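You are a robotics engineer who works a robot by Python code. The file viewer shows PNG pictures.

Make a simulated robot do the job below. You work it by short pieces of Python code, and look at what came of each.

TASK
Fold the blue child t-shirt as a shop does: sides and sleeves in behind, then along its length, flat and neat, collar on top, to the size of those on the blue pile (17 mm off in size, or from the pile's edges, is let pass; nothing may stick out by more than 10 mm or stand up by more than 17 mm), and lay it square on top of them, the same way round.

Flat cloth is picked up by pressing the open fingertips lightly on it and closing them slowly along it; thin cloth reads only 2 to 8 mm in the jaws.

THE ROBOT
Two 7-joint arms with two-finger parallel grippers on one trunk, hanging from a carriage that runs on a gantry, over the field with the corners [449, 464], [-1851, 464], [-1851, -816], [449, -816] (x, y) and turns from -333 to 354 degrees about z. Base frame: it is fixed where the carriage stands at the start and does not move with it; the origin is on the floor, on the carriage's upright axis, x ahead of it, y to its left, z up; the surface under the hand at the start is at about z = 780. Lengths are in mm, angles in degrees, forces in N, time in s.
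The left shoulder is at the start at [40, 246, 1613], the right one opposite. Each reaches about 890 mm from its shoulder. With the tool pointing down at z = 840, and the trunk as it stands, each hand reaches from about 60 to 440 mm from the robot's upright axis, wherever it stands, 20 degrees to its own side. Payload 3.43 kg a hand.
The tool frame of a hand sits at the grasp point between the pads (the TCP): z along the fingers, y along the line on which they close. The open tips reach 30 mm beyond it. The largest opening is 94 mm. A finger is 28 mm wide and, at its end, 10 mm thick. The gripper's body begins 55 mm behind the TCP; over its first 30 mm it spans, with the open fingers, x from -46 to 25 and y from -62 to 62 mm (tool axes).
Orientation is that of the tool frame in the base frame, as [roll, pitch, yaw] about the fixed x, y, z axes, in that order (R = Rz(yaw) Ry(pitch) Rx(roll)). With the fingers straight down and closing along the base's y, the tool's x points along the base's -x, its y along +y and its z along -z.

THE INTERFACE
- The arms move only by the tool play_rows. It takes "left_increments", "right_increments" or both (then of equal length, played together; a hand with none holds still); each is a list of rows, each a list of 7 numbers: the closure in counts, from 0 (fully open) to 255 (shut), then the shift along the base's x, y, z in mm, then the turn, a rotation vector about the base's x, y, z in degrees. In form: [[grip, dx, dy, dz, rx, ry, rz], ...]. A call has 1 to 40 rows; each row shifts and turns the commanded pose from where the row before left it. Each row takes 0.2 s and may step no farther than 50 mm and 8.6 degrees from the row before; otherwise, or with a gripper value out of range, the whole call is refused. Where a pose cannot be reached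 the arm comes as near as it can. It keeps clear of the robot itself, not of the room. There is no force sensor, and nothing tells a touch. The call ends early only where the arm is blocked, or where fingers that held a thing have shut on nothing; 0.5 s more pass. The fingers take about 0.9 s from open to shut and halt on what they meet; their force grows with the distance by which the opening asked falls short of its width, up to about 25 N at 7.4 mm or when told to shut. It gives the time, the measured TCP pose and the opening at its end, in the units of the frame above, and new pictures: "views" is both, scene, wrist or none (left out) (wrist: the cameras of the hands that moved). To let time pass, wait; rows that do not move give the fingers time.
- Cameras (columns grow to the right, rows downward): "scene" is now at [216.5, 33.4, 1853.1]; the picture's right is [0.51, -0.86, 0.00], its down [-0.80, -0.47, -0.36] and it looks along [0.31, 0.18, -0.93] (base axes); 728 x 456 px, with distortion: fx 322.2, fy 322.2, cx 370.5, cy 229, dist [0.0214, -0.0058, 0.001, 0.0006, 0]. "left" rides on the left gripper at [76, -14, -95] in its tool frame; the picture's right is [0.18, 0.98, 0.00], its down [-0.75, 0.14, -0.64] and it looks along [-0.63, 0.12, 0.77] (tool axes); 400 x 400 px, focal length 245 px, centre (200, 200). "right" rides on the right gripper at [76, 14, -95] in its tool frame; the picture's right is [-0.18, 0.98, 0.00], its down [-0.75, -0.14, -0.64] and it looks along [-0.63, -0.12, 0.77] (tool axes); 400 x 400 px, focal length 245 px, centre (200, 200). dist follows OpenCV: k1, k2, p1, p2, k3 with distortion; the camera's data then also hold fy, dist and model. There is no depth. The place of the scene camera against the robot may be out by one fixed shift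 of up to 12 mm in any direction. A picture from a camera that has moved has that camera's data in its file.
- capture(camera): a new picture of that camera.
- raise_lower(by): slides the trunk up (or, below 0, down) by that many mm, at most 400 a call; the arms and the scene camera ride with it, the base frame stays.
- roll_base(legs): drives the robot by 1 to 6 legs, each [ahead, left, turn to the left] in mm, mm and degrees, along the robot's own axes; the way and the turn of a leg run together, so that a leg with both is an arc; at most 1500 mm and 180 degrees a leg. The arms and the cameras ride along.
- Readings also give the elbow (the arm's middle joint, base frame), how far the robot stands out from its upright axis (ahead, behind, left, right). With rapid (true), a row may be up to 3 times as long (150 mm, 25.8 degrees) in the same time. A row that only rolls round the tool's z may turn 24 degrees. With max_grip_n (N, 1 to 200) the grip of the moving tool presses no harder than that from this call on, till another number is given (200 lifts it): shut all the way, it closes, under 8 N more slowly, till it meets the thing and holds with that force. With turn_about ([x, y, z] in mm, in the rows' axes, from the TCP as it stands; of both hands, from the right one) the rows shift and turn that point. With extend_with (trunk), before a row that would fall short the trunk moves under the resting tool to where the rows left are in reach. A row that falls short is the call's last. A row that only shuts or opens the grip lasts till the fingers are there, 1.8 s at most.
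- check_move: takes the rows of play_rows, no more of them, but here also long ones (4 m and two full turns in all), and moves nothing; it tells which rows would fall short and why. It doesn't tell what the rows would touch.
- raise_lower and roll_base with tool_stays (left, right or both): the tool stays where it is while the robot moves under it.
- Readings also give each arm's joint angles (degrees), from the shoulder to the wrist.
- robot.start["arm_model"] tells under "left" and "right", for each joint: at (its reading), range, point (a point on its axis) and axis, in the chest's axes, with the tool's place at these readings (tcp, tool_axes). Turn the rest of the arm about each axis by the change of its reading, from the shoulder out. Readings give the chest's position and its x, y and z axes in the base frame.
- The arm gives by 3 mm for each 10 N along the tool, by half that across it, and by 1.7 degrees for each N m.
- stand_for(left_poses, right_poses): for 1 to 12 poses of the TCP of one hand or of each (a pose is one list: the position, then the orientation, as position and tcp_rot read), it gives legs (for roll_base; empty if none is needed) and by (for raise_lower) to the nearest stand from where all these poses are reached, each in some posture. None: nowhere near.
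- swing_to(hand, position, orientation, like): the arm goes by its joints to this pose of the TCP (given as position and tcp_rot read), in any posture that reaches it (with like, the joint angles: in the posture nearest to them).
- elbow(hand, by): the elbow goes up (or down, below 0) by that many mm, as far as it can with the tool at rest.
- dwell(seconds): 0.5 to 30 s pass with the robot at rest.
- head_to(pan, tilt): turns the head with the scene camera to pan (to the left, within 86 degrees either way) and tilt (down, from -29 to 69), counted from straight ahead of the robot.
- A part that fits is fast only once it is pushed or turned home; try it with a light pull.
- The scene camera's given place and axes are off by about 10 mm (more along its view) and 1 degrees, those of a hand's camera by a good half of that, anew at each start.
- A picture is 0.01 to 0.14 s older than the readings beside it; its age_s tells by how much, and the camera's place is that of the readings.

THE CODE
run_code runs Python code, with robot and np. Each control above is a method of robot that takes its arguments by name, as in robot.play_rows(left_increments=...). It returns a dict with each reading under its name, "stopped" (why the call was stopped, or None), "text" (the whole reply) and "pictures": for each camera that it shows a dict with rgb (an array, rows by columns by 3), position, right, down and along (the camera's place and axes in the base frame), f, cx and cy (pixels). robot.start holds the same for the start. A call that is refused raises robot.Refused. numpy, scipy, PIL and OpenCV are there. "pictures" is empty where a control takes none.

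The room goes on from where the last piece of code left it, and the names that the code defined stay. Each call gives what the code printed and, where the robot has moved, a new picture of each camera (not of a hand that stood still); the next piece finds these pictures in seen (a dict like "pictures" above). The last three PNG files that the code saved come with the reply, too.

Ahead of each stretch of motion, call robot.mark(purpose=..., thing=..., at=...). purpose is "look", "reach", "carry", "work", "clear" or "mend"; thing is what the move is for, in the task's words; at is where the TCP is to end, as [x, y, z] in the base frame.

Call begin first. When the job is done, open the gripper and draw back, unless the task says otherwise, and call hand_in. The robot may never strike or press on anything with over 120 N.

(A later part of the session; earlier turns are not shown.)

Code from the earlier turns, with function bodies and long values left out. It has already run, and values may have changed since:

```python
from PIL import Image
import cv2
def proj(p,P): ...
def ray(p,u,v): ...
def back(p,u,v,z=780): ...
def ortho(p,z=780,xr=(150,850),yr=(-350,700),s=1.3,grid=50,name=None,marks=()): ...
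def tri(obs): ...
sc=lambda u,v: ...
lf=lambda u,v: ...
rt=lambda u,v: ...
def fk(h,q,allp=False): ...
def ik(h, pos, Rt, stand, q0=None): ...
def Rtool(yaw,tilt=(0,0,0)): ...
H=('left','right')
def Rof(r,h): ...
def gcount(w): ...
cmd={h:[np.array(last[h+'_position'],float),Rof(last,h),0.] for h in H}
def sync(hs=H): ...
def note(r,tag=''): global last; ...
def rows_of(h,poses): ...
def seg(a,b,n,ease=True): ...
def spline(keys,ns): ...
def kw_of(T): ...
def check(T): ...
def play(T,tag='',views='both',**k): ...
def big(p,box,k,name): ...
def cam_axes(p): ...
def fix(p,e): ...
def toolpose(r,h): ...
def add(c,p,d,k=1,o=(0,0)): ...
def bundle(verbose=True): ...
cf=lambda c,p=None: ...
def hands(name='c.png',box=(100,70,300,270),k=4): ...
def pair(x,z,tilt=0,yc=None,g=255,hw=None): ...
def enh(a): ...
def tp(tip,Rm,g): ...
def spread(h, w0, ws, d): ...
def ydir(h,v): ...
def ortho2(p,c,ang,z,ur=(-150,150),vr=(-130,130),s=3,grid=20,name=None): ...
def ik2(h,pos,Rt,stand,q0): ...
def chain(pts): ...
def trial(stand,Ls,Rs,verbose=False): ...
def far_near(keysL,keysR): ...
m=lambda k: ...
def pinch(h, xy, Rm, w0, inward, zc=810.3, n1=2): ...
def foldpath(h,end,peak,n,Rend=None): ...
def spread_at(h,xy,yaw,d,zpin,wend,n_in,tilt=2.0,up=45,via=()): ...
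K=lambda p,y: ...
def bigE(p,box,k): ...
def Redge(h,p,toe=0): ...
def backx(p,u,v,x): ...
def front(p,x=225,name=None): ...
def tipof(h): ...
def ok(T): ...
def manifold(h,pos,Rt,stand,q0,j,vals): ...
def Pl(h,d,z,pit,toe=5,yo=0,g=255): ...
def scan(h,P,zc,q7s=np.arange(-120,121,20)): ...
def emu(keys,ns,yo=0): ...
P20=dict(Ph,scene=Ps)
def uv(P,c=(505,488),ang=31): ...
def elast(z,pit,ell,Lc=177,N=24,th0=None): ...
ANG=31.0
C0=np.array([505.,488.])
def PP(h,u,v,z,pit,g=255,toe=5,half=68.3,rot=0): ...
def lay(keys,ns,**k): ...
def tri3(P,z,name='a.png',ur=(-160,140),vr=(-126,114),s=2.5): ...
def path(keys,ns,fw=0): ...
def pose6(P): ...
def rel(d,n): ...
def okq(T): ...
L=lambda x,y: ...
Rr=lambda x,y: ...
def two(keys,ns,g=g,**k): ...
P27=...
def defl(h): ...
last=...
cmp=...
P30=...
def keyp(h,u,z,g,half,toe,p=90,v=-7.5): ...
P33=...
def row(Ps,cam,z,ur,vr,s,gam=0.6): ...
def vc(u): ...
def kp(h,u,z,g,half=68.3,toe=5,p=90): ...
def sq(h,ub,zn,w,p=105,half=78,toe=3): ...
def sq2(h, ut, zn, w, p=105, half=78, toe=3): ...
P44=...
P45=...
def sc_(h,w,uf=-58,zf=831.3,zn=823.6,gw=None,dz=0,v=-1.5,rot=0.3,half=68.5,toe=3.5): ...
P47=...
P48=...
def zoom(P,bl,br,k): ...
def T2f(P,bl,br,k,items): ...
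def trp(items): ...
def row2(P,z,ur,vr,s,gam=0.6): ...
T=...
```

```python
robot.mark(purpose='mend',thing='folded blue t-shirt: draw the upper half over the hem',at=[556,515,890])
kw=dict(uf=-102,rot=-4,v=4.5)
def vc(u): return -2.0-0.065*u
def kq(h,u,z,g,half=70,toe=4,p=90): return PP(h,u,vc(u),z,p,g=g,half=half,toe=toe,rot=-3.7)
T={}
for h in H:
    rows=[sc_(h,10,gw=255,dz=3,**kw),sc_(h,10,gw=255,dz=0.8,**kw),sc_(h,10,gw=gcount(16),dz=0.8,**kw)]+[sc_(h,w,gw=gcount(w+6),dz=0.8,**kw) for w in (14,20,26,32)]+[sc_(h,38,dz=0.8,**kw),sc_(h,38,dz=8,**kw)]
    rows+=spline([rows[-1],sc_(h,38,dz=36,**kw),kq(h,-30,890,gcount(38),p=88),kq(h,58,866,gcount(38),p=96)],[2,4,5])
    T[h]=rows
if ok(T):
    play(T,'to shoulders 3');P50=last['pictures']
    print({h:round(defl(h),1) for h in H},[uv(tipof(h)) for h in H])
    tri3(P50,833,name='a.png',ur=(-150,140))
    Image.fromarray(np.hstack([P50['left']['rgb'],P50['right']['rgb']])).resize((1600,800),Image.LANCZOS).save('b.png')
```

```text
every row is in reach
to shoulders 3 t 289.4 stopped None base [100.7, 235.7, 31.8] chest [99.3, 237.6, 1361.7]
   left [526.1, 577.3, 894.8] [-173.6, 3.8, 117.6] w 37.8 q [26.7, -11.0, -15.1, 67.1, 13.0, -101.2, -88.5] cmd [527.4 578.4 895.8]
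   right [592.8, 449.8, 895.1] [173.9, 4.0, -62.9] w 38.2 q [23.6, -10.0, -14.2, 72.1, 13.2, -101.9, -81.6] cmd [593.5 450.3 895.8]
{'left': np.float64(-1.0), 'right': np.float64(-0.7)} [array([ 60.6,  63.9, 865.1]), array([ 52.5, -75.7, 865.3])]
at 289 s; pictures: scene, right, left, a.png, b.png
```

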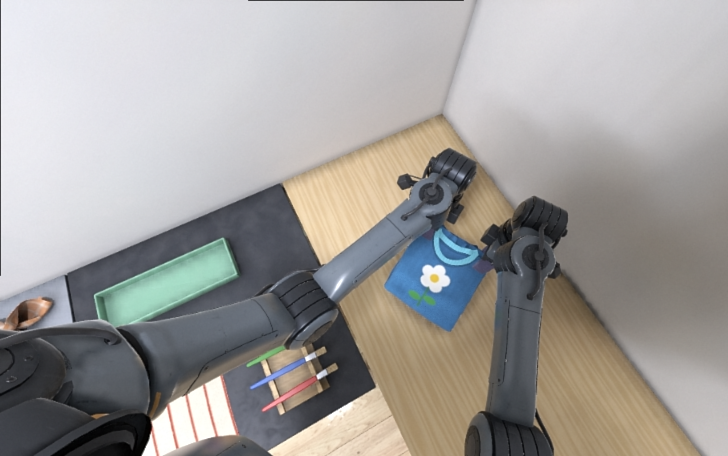

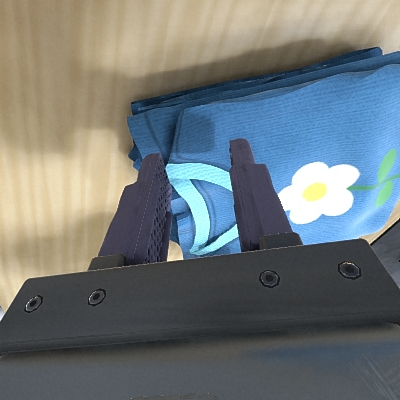

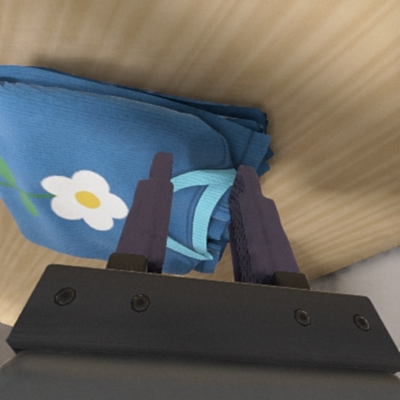

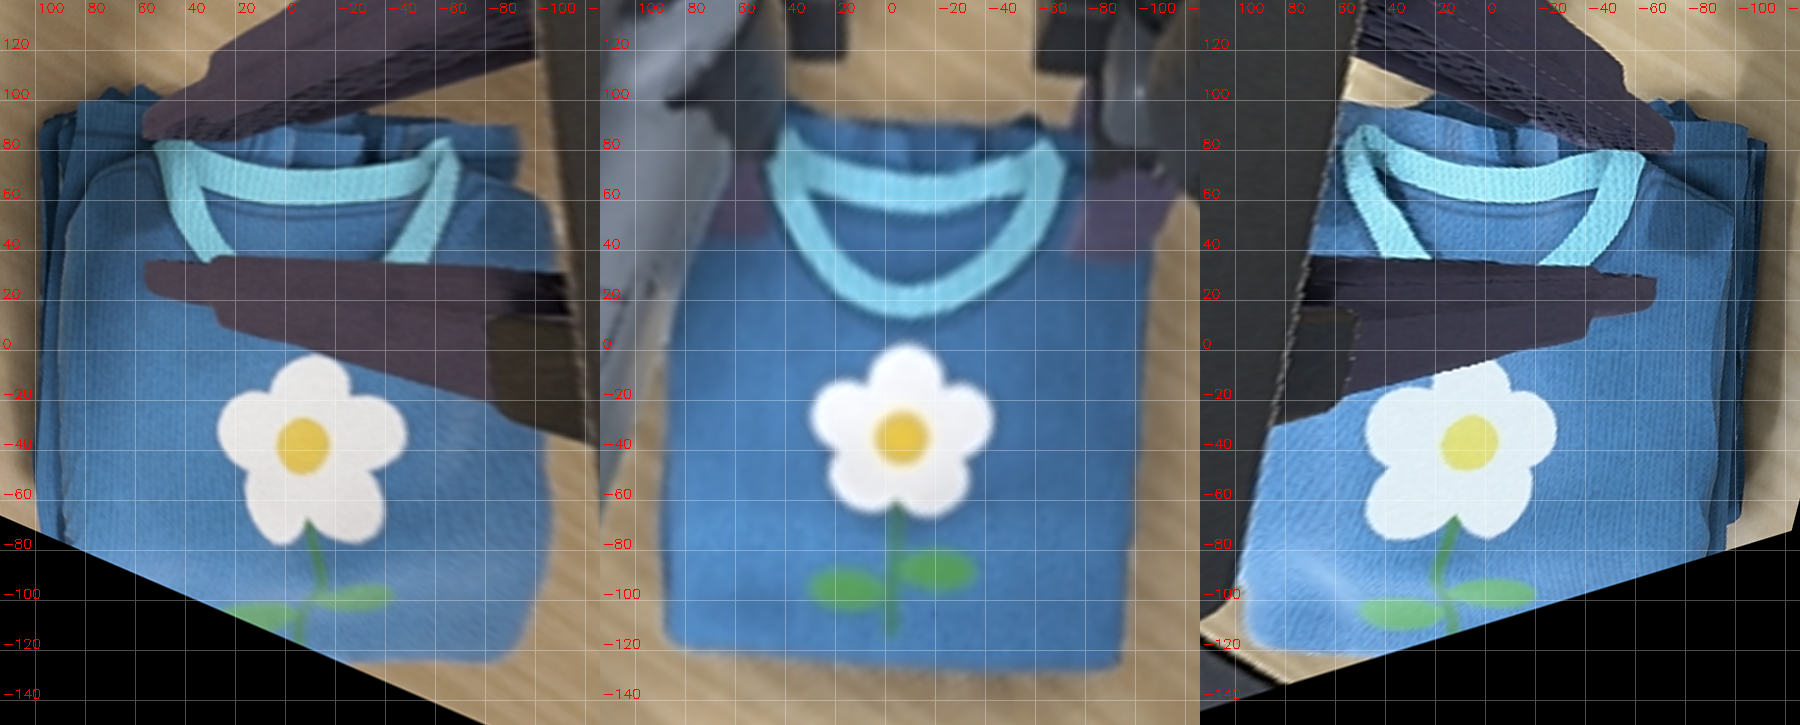

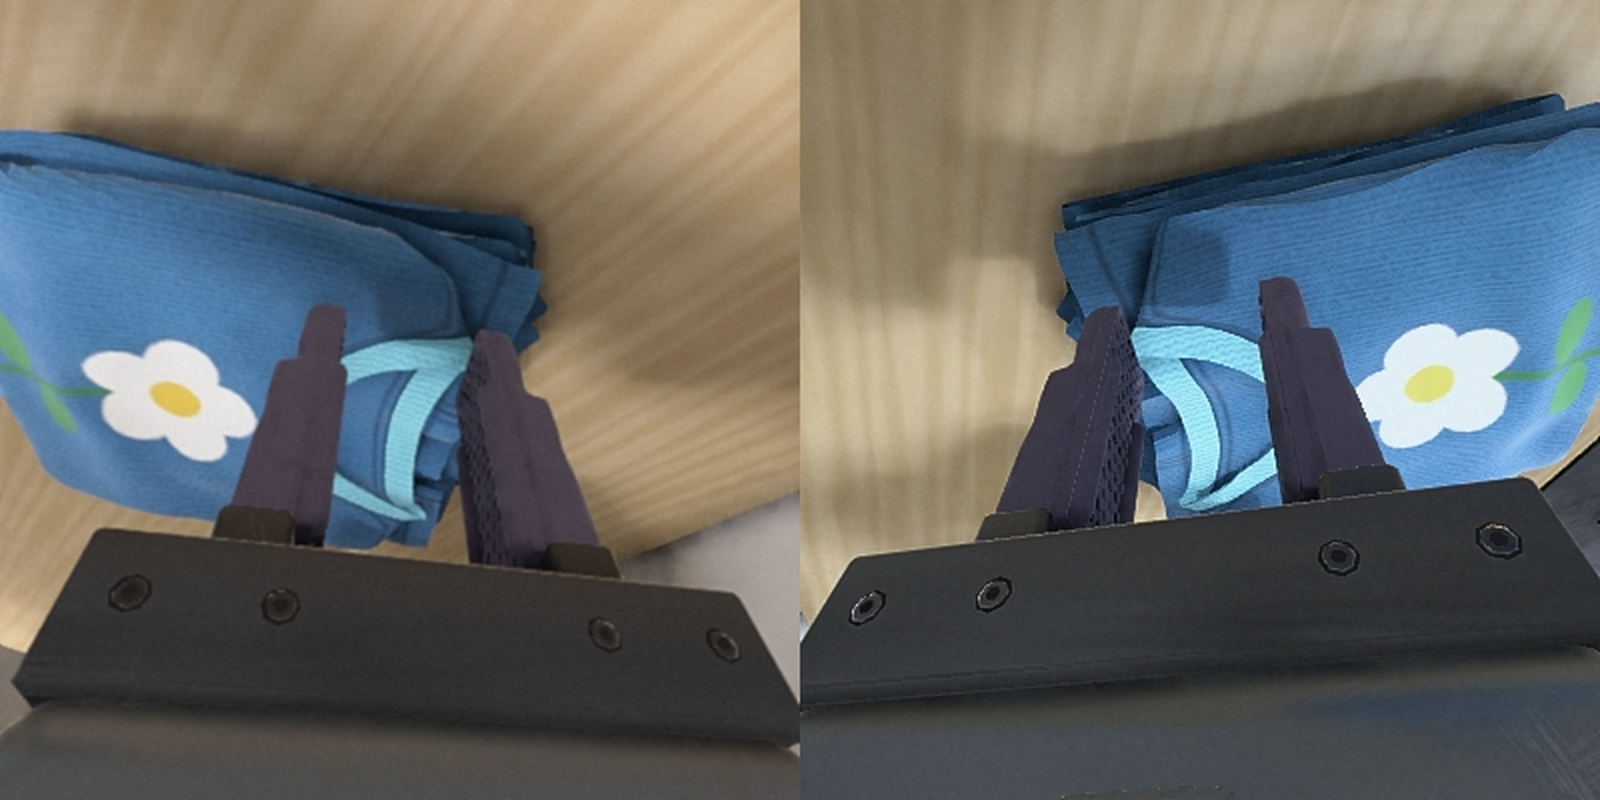

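```python
Pn={}
for c in ('scene','left','right'):
    r=robot.capture(camera=c); Pn[c]=r['pictures'][c]
tri3(Pn,838,'a.png',ur=(-150,140))
Image.fromarray(np.hstack([cv2.resize(Pn[c]['rgb'],None,fx=2,fy=2,interpolation=cv2.INTER_CUBIC) for c in H])).save('b.png')
Image.fromarray(cv2.resize(Pn['scene']['rgb'],None,fx=2,fy=2,interpolation=cv2.INTER_CUBIC)).save('c.png')
print([uv(tipof(h)) for h in H])
```

```text
[array([ 60.6,  63.9, 865.1]), array([ 52.5, -75.7, 865.3])]
at 289 s; pictures: a.png, b.png, c.png
```

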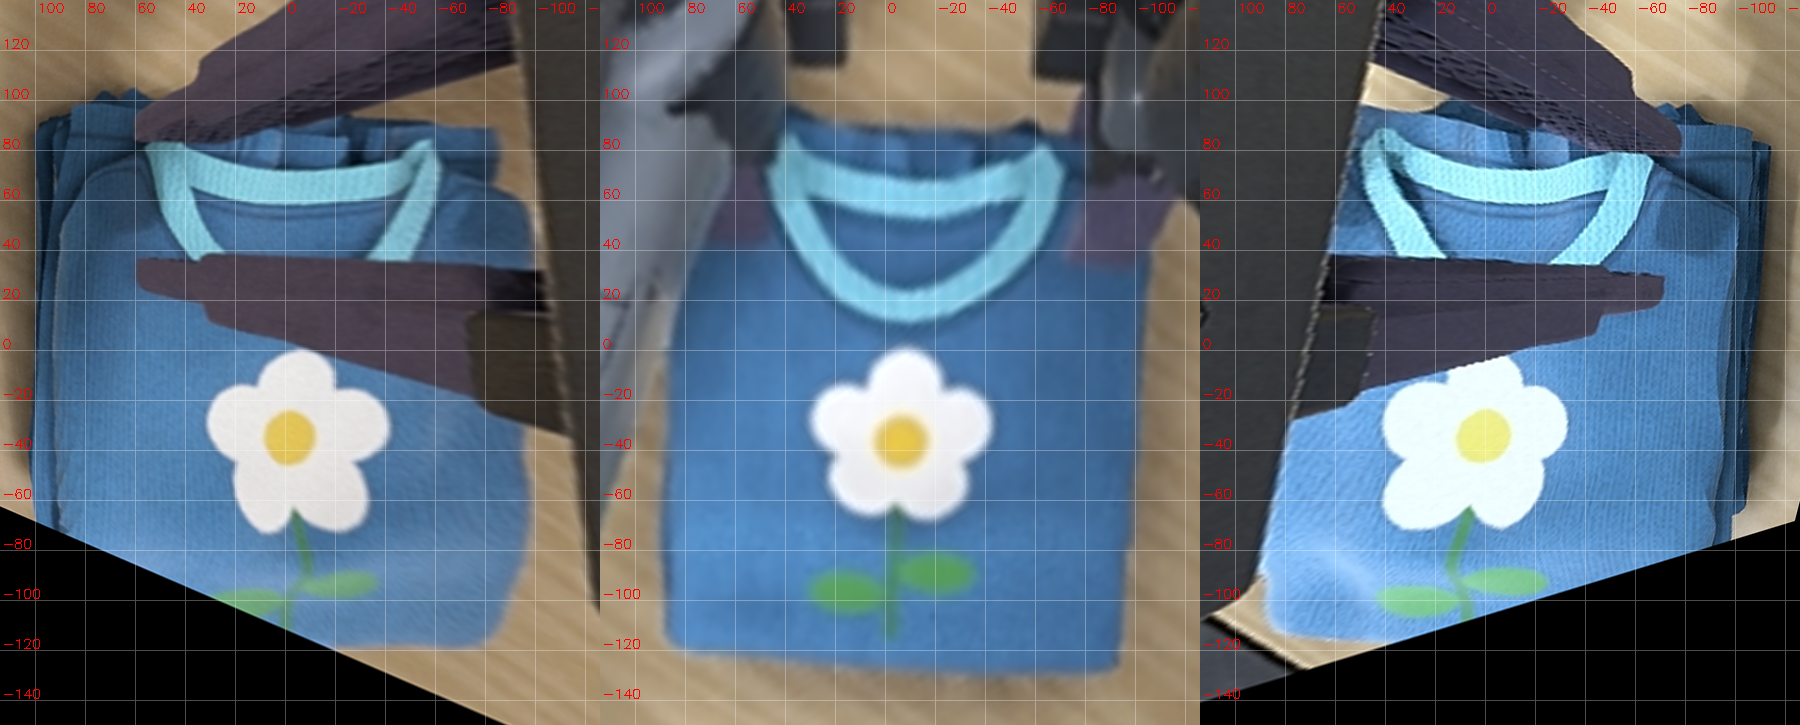

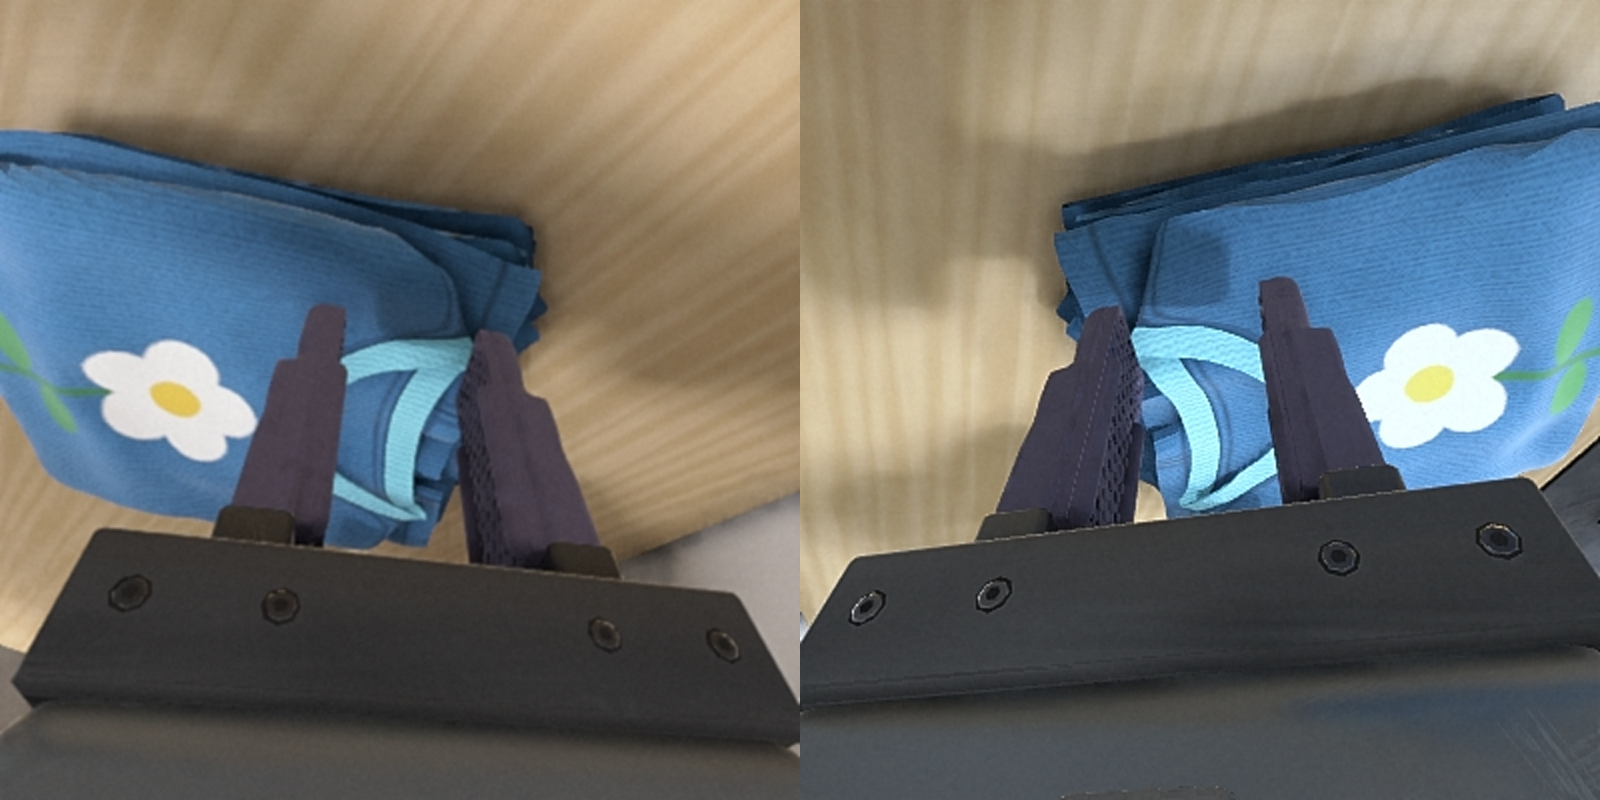

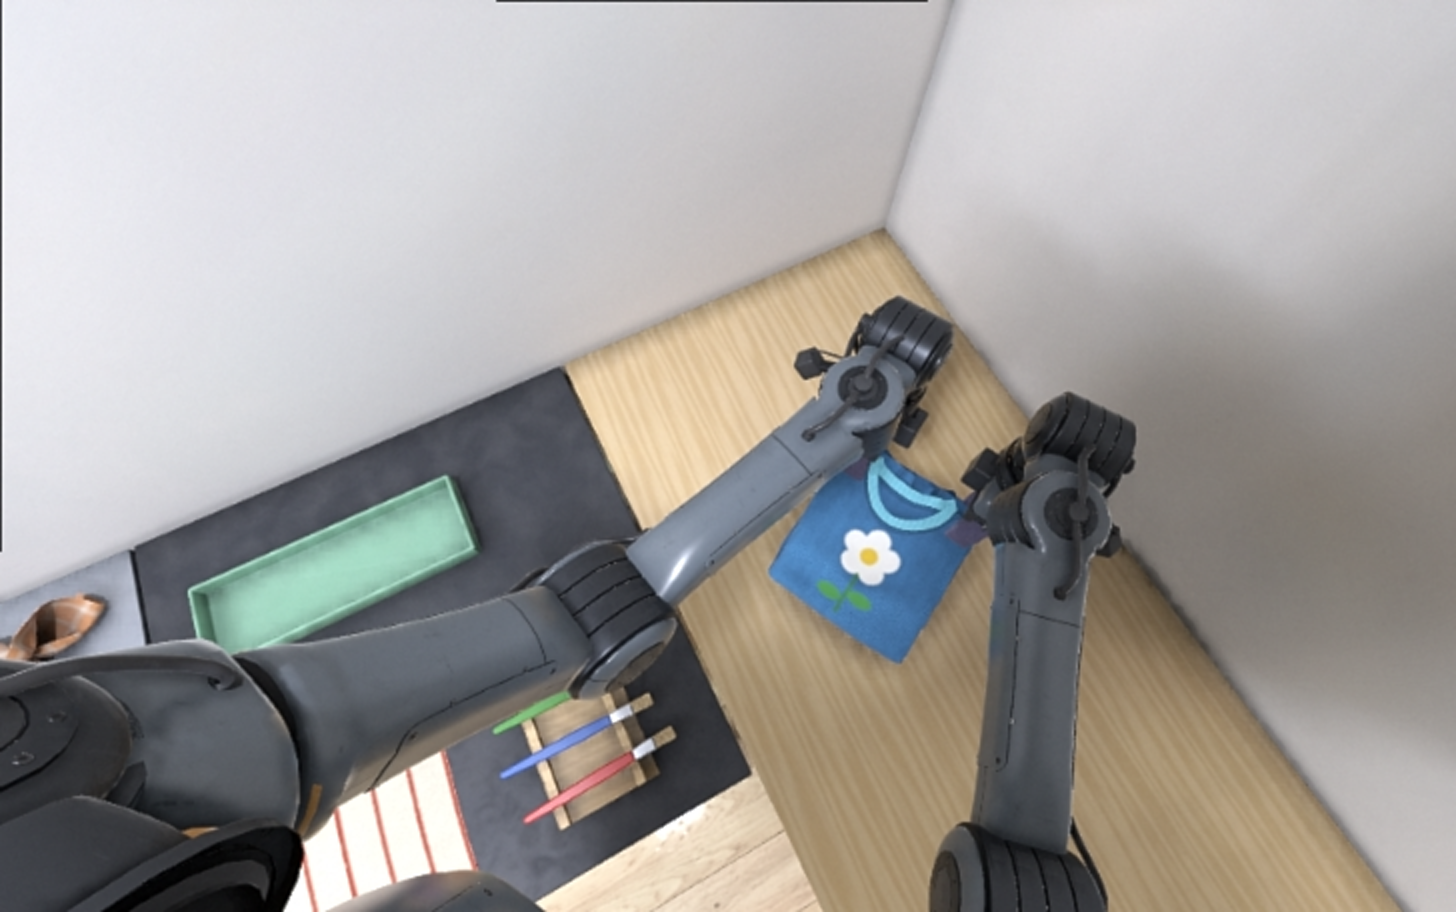

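```python
def sp(h,un,zn,w,p,v,gw=None,toe=3,rot=-3.7,dz=0):
    # near pad tip at (un, zn); far pad lower for p>90
    a=np.radians(p-90);uc=un+w/2*np.cos(a);zc=zn-w/2*np.sin(a)
    return PP(h,uc,v,zc+dz,p,g=gcount(w) if gw is None else gw,half=0,toe=toe,rot=rot)
UN={'left':47.0,'right':38.5};VV={'left':67,'right':-80}
T={h:seg(cmd[h],sp(h,UN[h],831.5,36,92,VV[h]),6) for h in H}
robot.mark(purpose='mend',thing='blue child t-shirt',at=[float(x) for x in T['left'][-1][0]])
if ok(T):
    r=play(T,'shoulder down');P51=r['pictures']
    print([uv(tipof(h)) for h in H],[round(defl(h),2) for h in H])
    hands('c.png',box=(110,90,310,250),k=4)
```

```text
every row is in reach
shoulder down t 291.4 stopped None base [100.7, 235.7, 31.8] chest [99.5, 237.7, 1361.7]
   left [525.5, 580.4, 860.5] [-177.6, 3.2, 117.4] w 35.8 q [24.3, -10.5, -15.2, 65.5, 12.2, -93.3, -88.3] cmd [526.4 580.8 860.8]
   right [595.8, 447.0, 860.9] [177.9, 3.0, -62.6] w 35.4 q [21.5, -9.1, -15.2, 70.1, 12.6, -94.1, -80.9] cmd [596.3 447.6 860.8]
[array([ 63.8,  67.1, 830.6]), array([ 55.7, -80.3, 831. ])] [np.float64(-0.31), np.float64(0.09)]
at 291 s; pictures: scene, right, left, c.png
```

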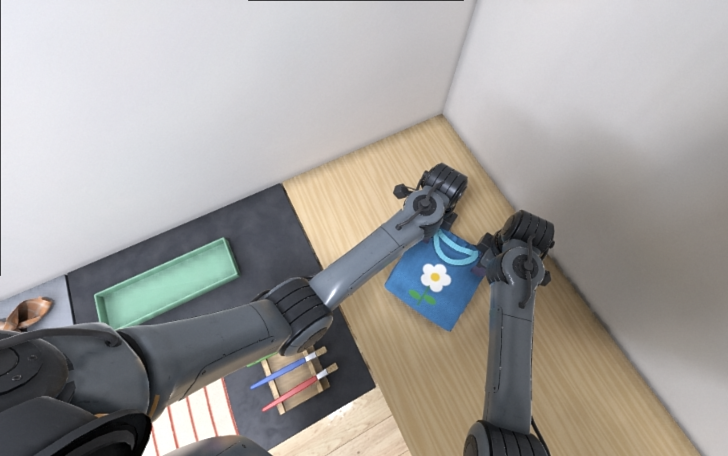

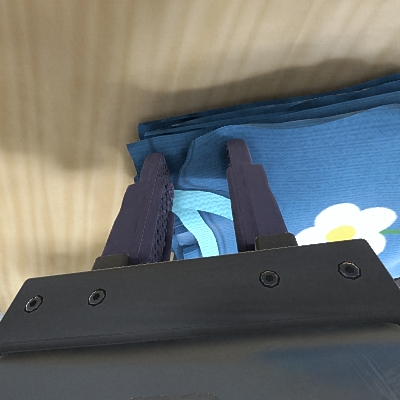

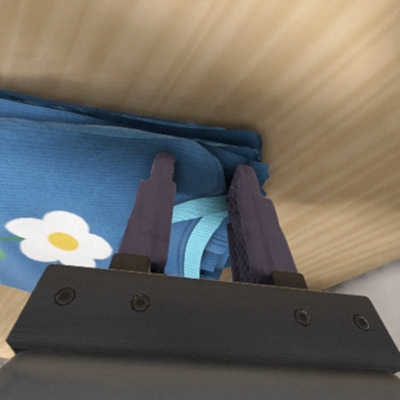

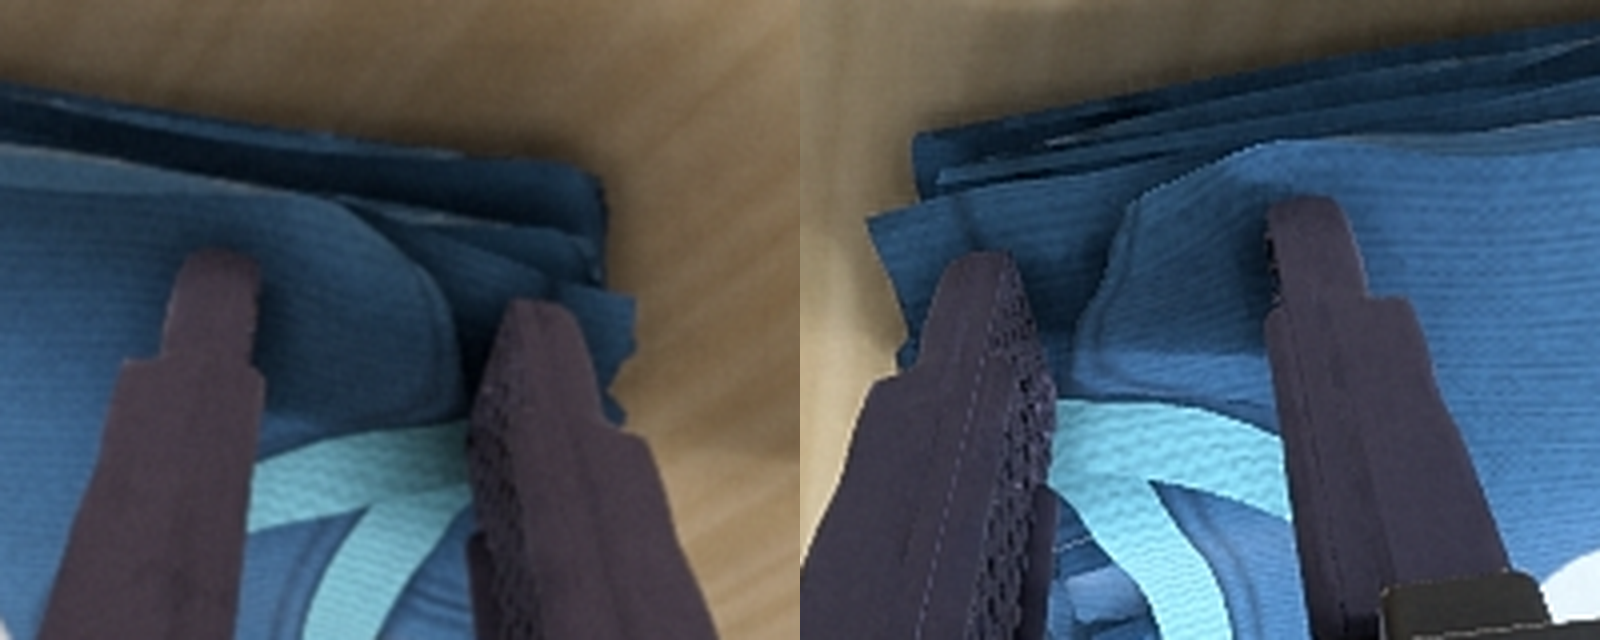

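```python
T={}
for h in H:
    rows=[]
    ws=[33,30,27,24,21,18,18]
    wpos=[36,34,31,28,25,21.5,18]
    for i,(w,wp) in enumerate(zip(ws,wpos)):
        p=92-2*min(1,(i+1)/3)
        rows.append(sp(h,UN[h],831.5-1.7*min(1,(i+1)/2),wp,p,VV[h],gw=gcount(w)))
    T[h]=rows
robot.mark(purpose='mend',thing='blue child t-shirt',at=[float(x) for x in T['left'][-1][0]])
if ok(T):
    r=play(T,'half close');P52=r['pictures']
    print([uv(tipof(h)) for h in H],[round(defl(h),2) for h in H])
    hands('c.png',box=(110,90,310,250),k=4)
```

```text
every row is in reach
half close t 293.1 stopped None base [100.7, 235.7, 31.8] chest [99.9, 237.9, 1361.7]
   left [517.2, 575.2, 860.1] [-179.8, 2.9, 117.3] w 17.4 q [21.1, -9.4, -17.1, 70.3, 12.6, -92.6, -87.6] cmd [517.8 575.7 859.8]
   right [589.0, 442.6, 860.8] [-179.9, 3.1, -62.6] w 17.4 q [18.6, -8.2, -16.7, 74.2, 12.9, -93.2, -80.4] cmd [587.6 442.5 859.8]
[array([ 55.2,  67. , 830.1]), array([ 48.8, -80.6, 830.8])] [np.float64(0.34), np.float64(1.04)]
at 293 s; pictures: scene, right, left, c.png
```

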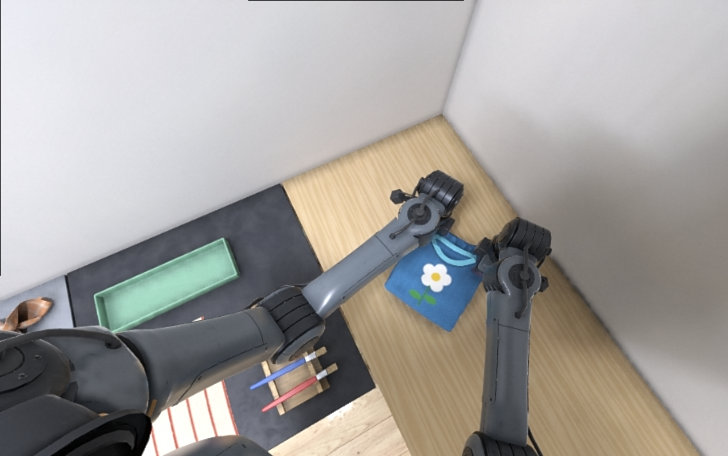

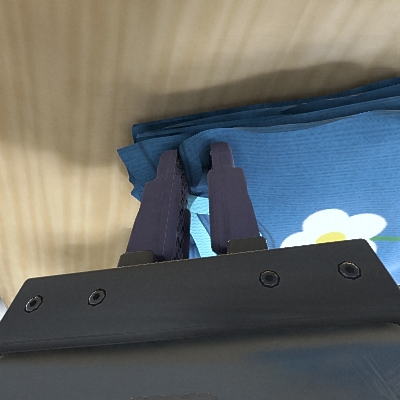

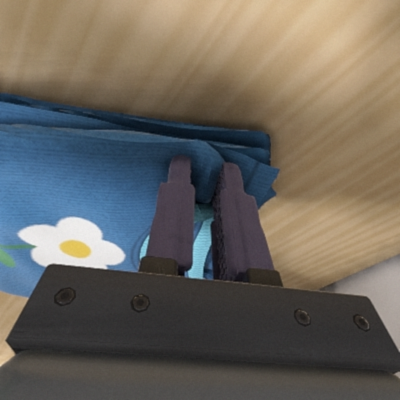

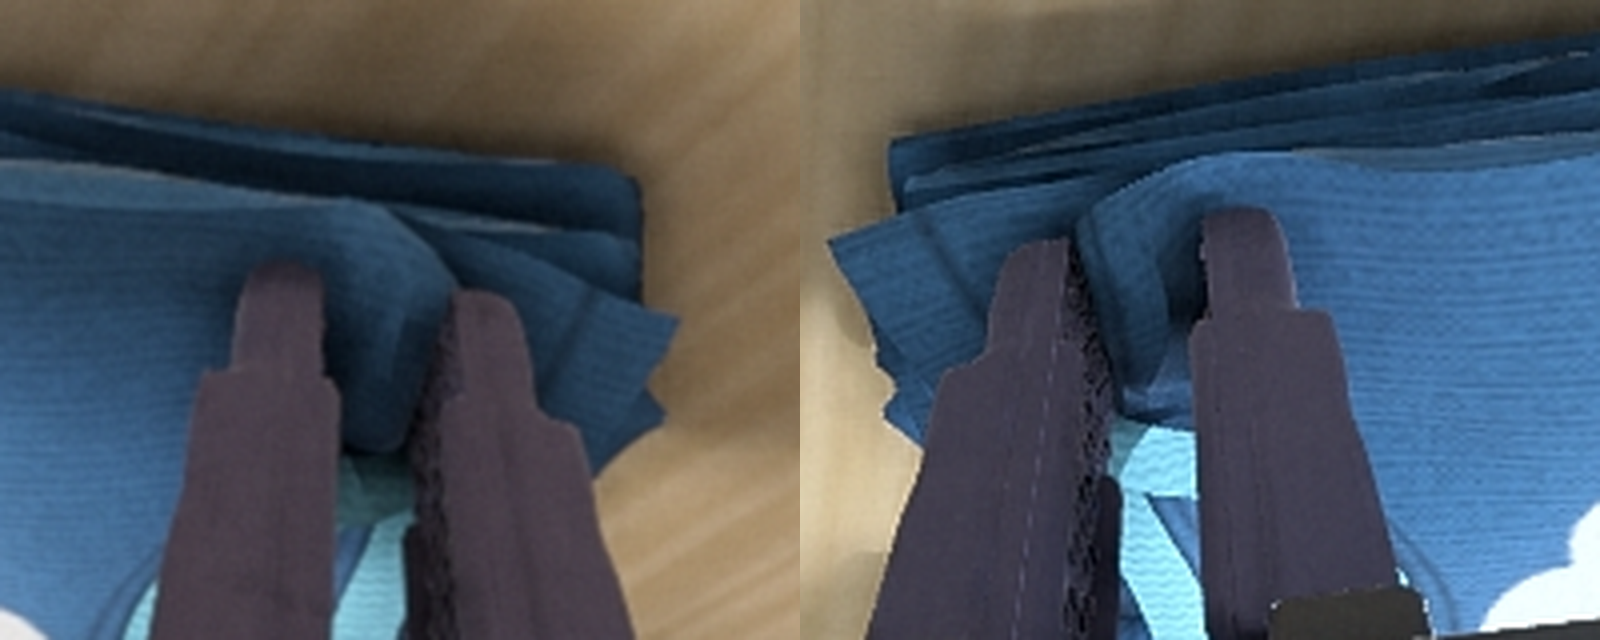

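```python
T={}
for h in H:
    rows=[]
    ws=[14,10,6,0,0,0]
    wpos=[17,15,12,9,7,6]
    zs=[829.9,830.1,830.4,830.8,831.2,831.5]
    for w,wp,z in zip(ws,wpos,zs):
        rows.append(sp(h,UN[h],z,wp,90,VV[h],gw=gcount(w)))
    T[h]=rows
robot.mark(purpose='mend',thing='blue child t-shirt',at=[float(x) for x in T['left'][-1][0]])
if ok(T):
    r=play(T,'close');P53=r['pictures']
    print([uv(tipof(h)) for h in H],[round(defl(h),2) for h in H])
    hands('c.png',box=(110,90,310,250),k=4)
    tri3(P53,838,'a.png',ur=(-150,140))
```

```text
every row is in reach
close t 295.2 stopped None base [100.7, 235.7, 31.8] chest [99.8, 237.8, 1361.7]
   left [512.1, 571.9, 861.7] [-179.7, 2.9, 117.3] w 6.2 q [20.1, -9.0, -17.7, 72.0, 12.7, -93.4, -87.3] cmd [512.6 572.6 861.5]
   right [582.5, 438.6, 861.3] [-179.9, 3.2, -62.6] w 6.2 q [17.3, -7.8, -17.1, 76.2, 13.0, -93.8, -80.2] cmd [582.5 439.4 861.5]
[array([ 49. ,  66.8, 831.7]), array([ 41.1, -80.6, 831.3])] [np.float64(0.24), np.float64(-0.16)]
at 295 s; pictures: scene, right, left, c.png, a.png
```

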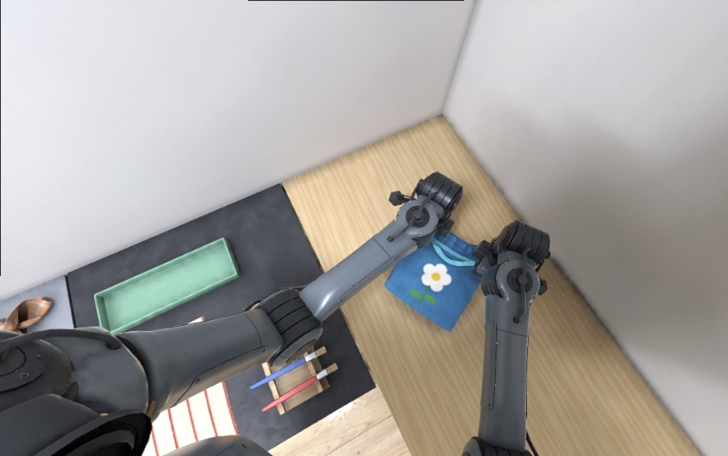

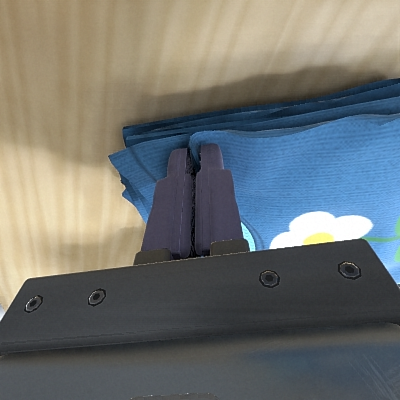

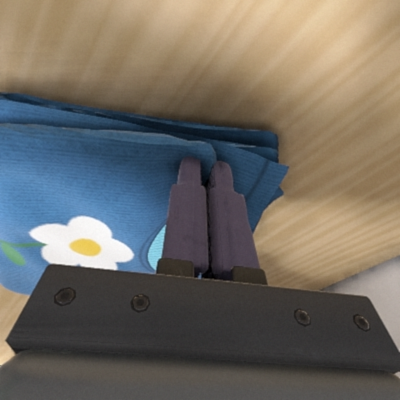

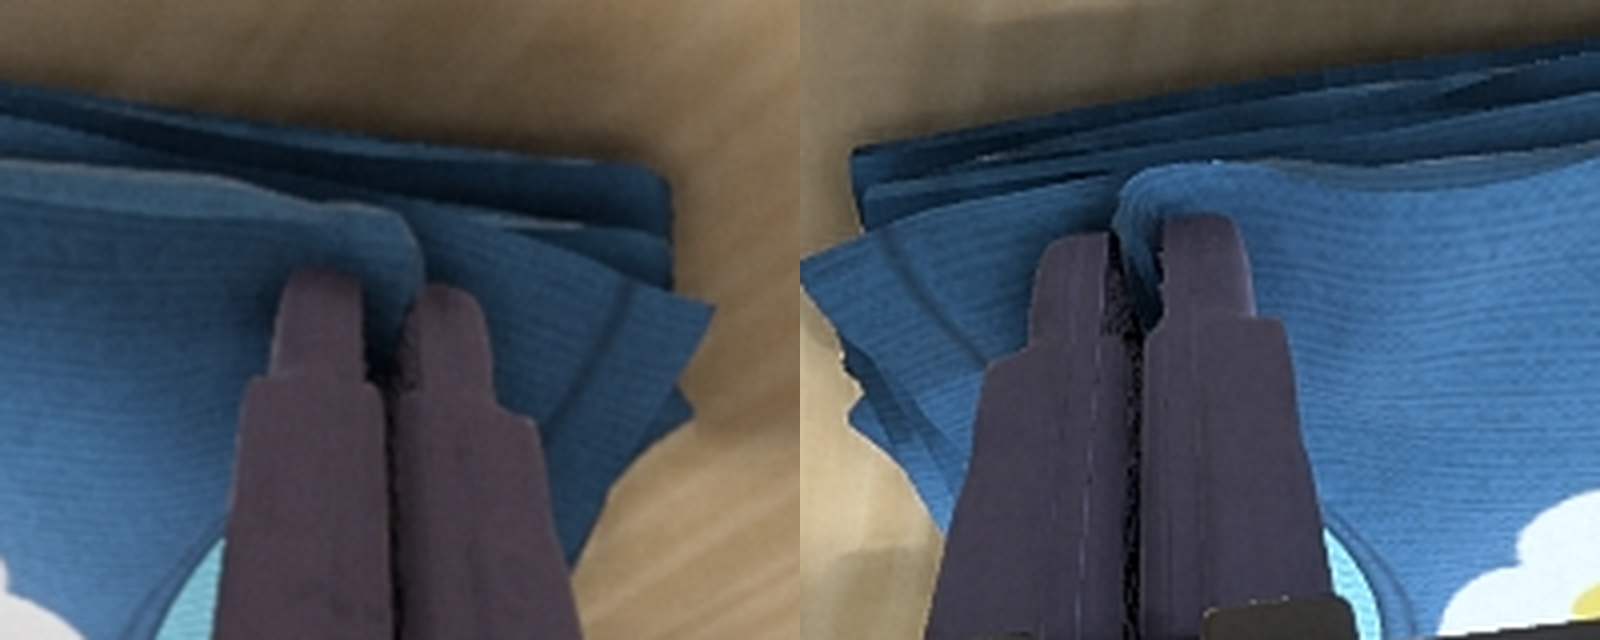

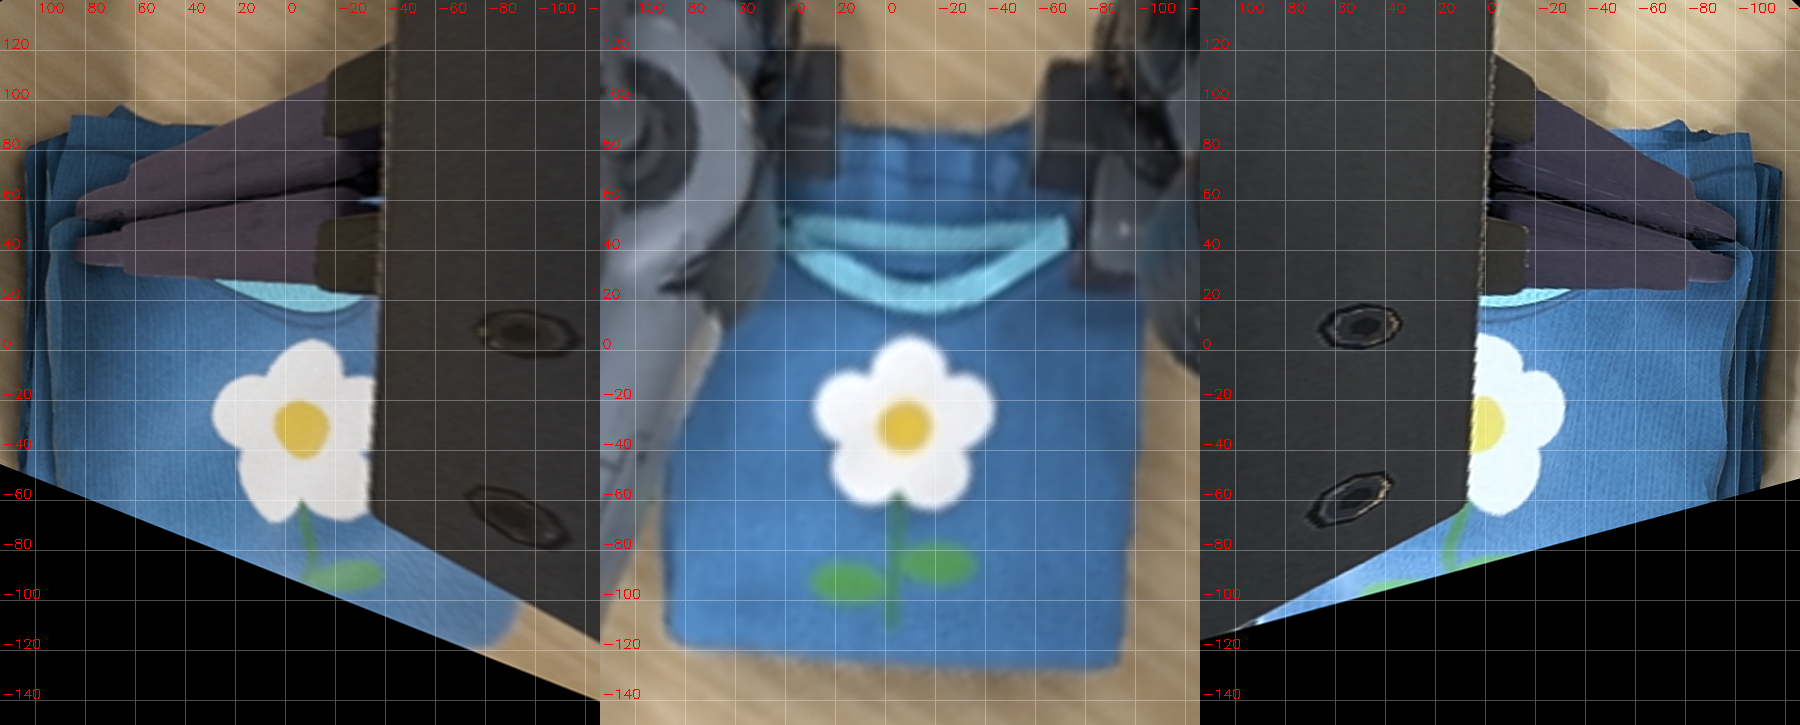

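```python
def hq(h,du,z,p=90,g=255,dv=0):
    u0={'left':50.0,'right':41.5}[h]
    return PP(h,u0+du,VV[h]-0.065*du+dv,z,p,g=g,half=0,toe=3,rot=-3.7)
T={h:spline([cmd[h],hq(h,-2,850),hq(h,0,872),hq(h,7,882)],[3,3,3]) for h in H}
robot.mark(purpose='mend',thing='blue child t-shirt',at=[float(x) for x in T['left'][-1][0]])
if ok(T):
    r=play(T,'lift');P54=r['pictures']
    print([uv(tipof(h)) for h in H],[round(defl(h),2) for h in H])
    Image.fromarray(np.hstack([cv2.resize(P54[c]['rgb'],None,fx=2,fy=2,interpolation=cv2.INTER_CUBIC) for c in H])).save('b.png')
    tri3(P54,828,'c.png',ur=(-150,140))
    cmp(P53,P54,832)
```

```text
every row is in reach
lift t 297.7 stopped None base [100.7, 235.7, 31.8] chest [99.4, 237.6, 1361.7]
   left [517.6, 574.8, 911.8] [-179.7, 2.9, 117.3] w 5.9 q [22.0, -8.4, -18.6, 77.6, 12.4, -100.8, -86.1] cmd [518.9 575.8 912. ]
   right [588.4, 442.2, 911.7] [179.7, 3.0, -62.6] w 3.5 q [19.7, -7.1, -18.2, 81.3, 12.7, -101.5, -78.8] cmd [588.7 442.6 912. ]
[array([ 55.3,  66.4, 881.8]), array([ 47.8, -80.6, 881.7])] [np.float64(-0.16), np.float64(-0.26)]
at 298 s; pictures: scene, right, left, b.png, c.png, a.png
```

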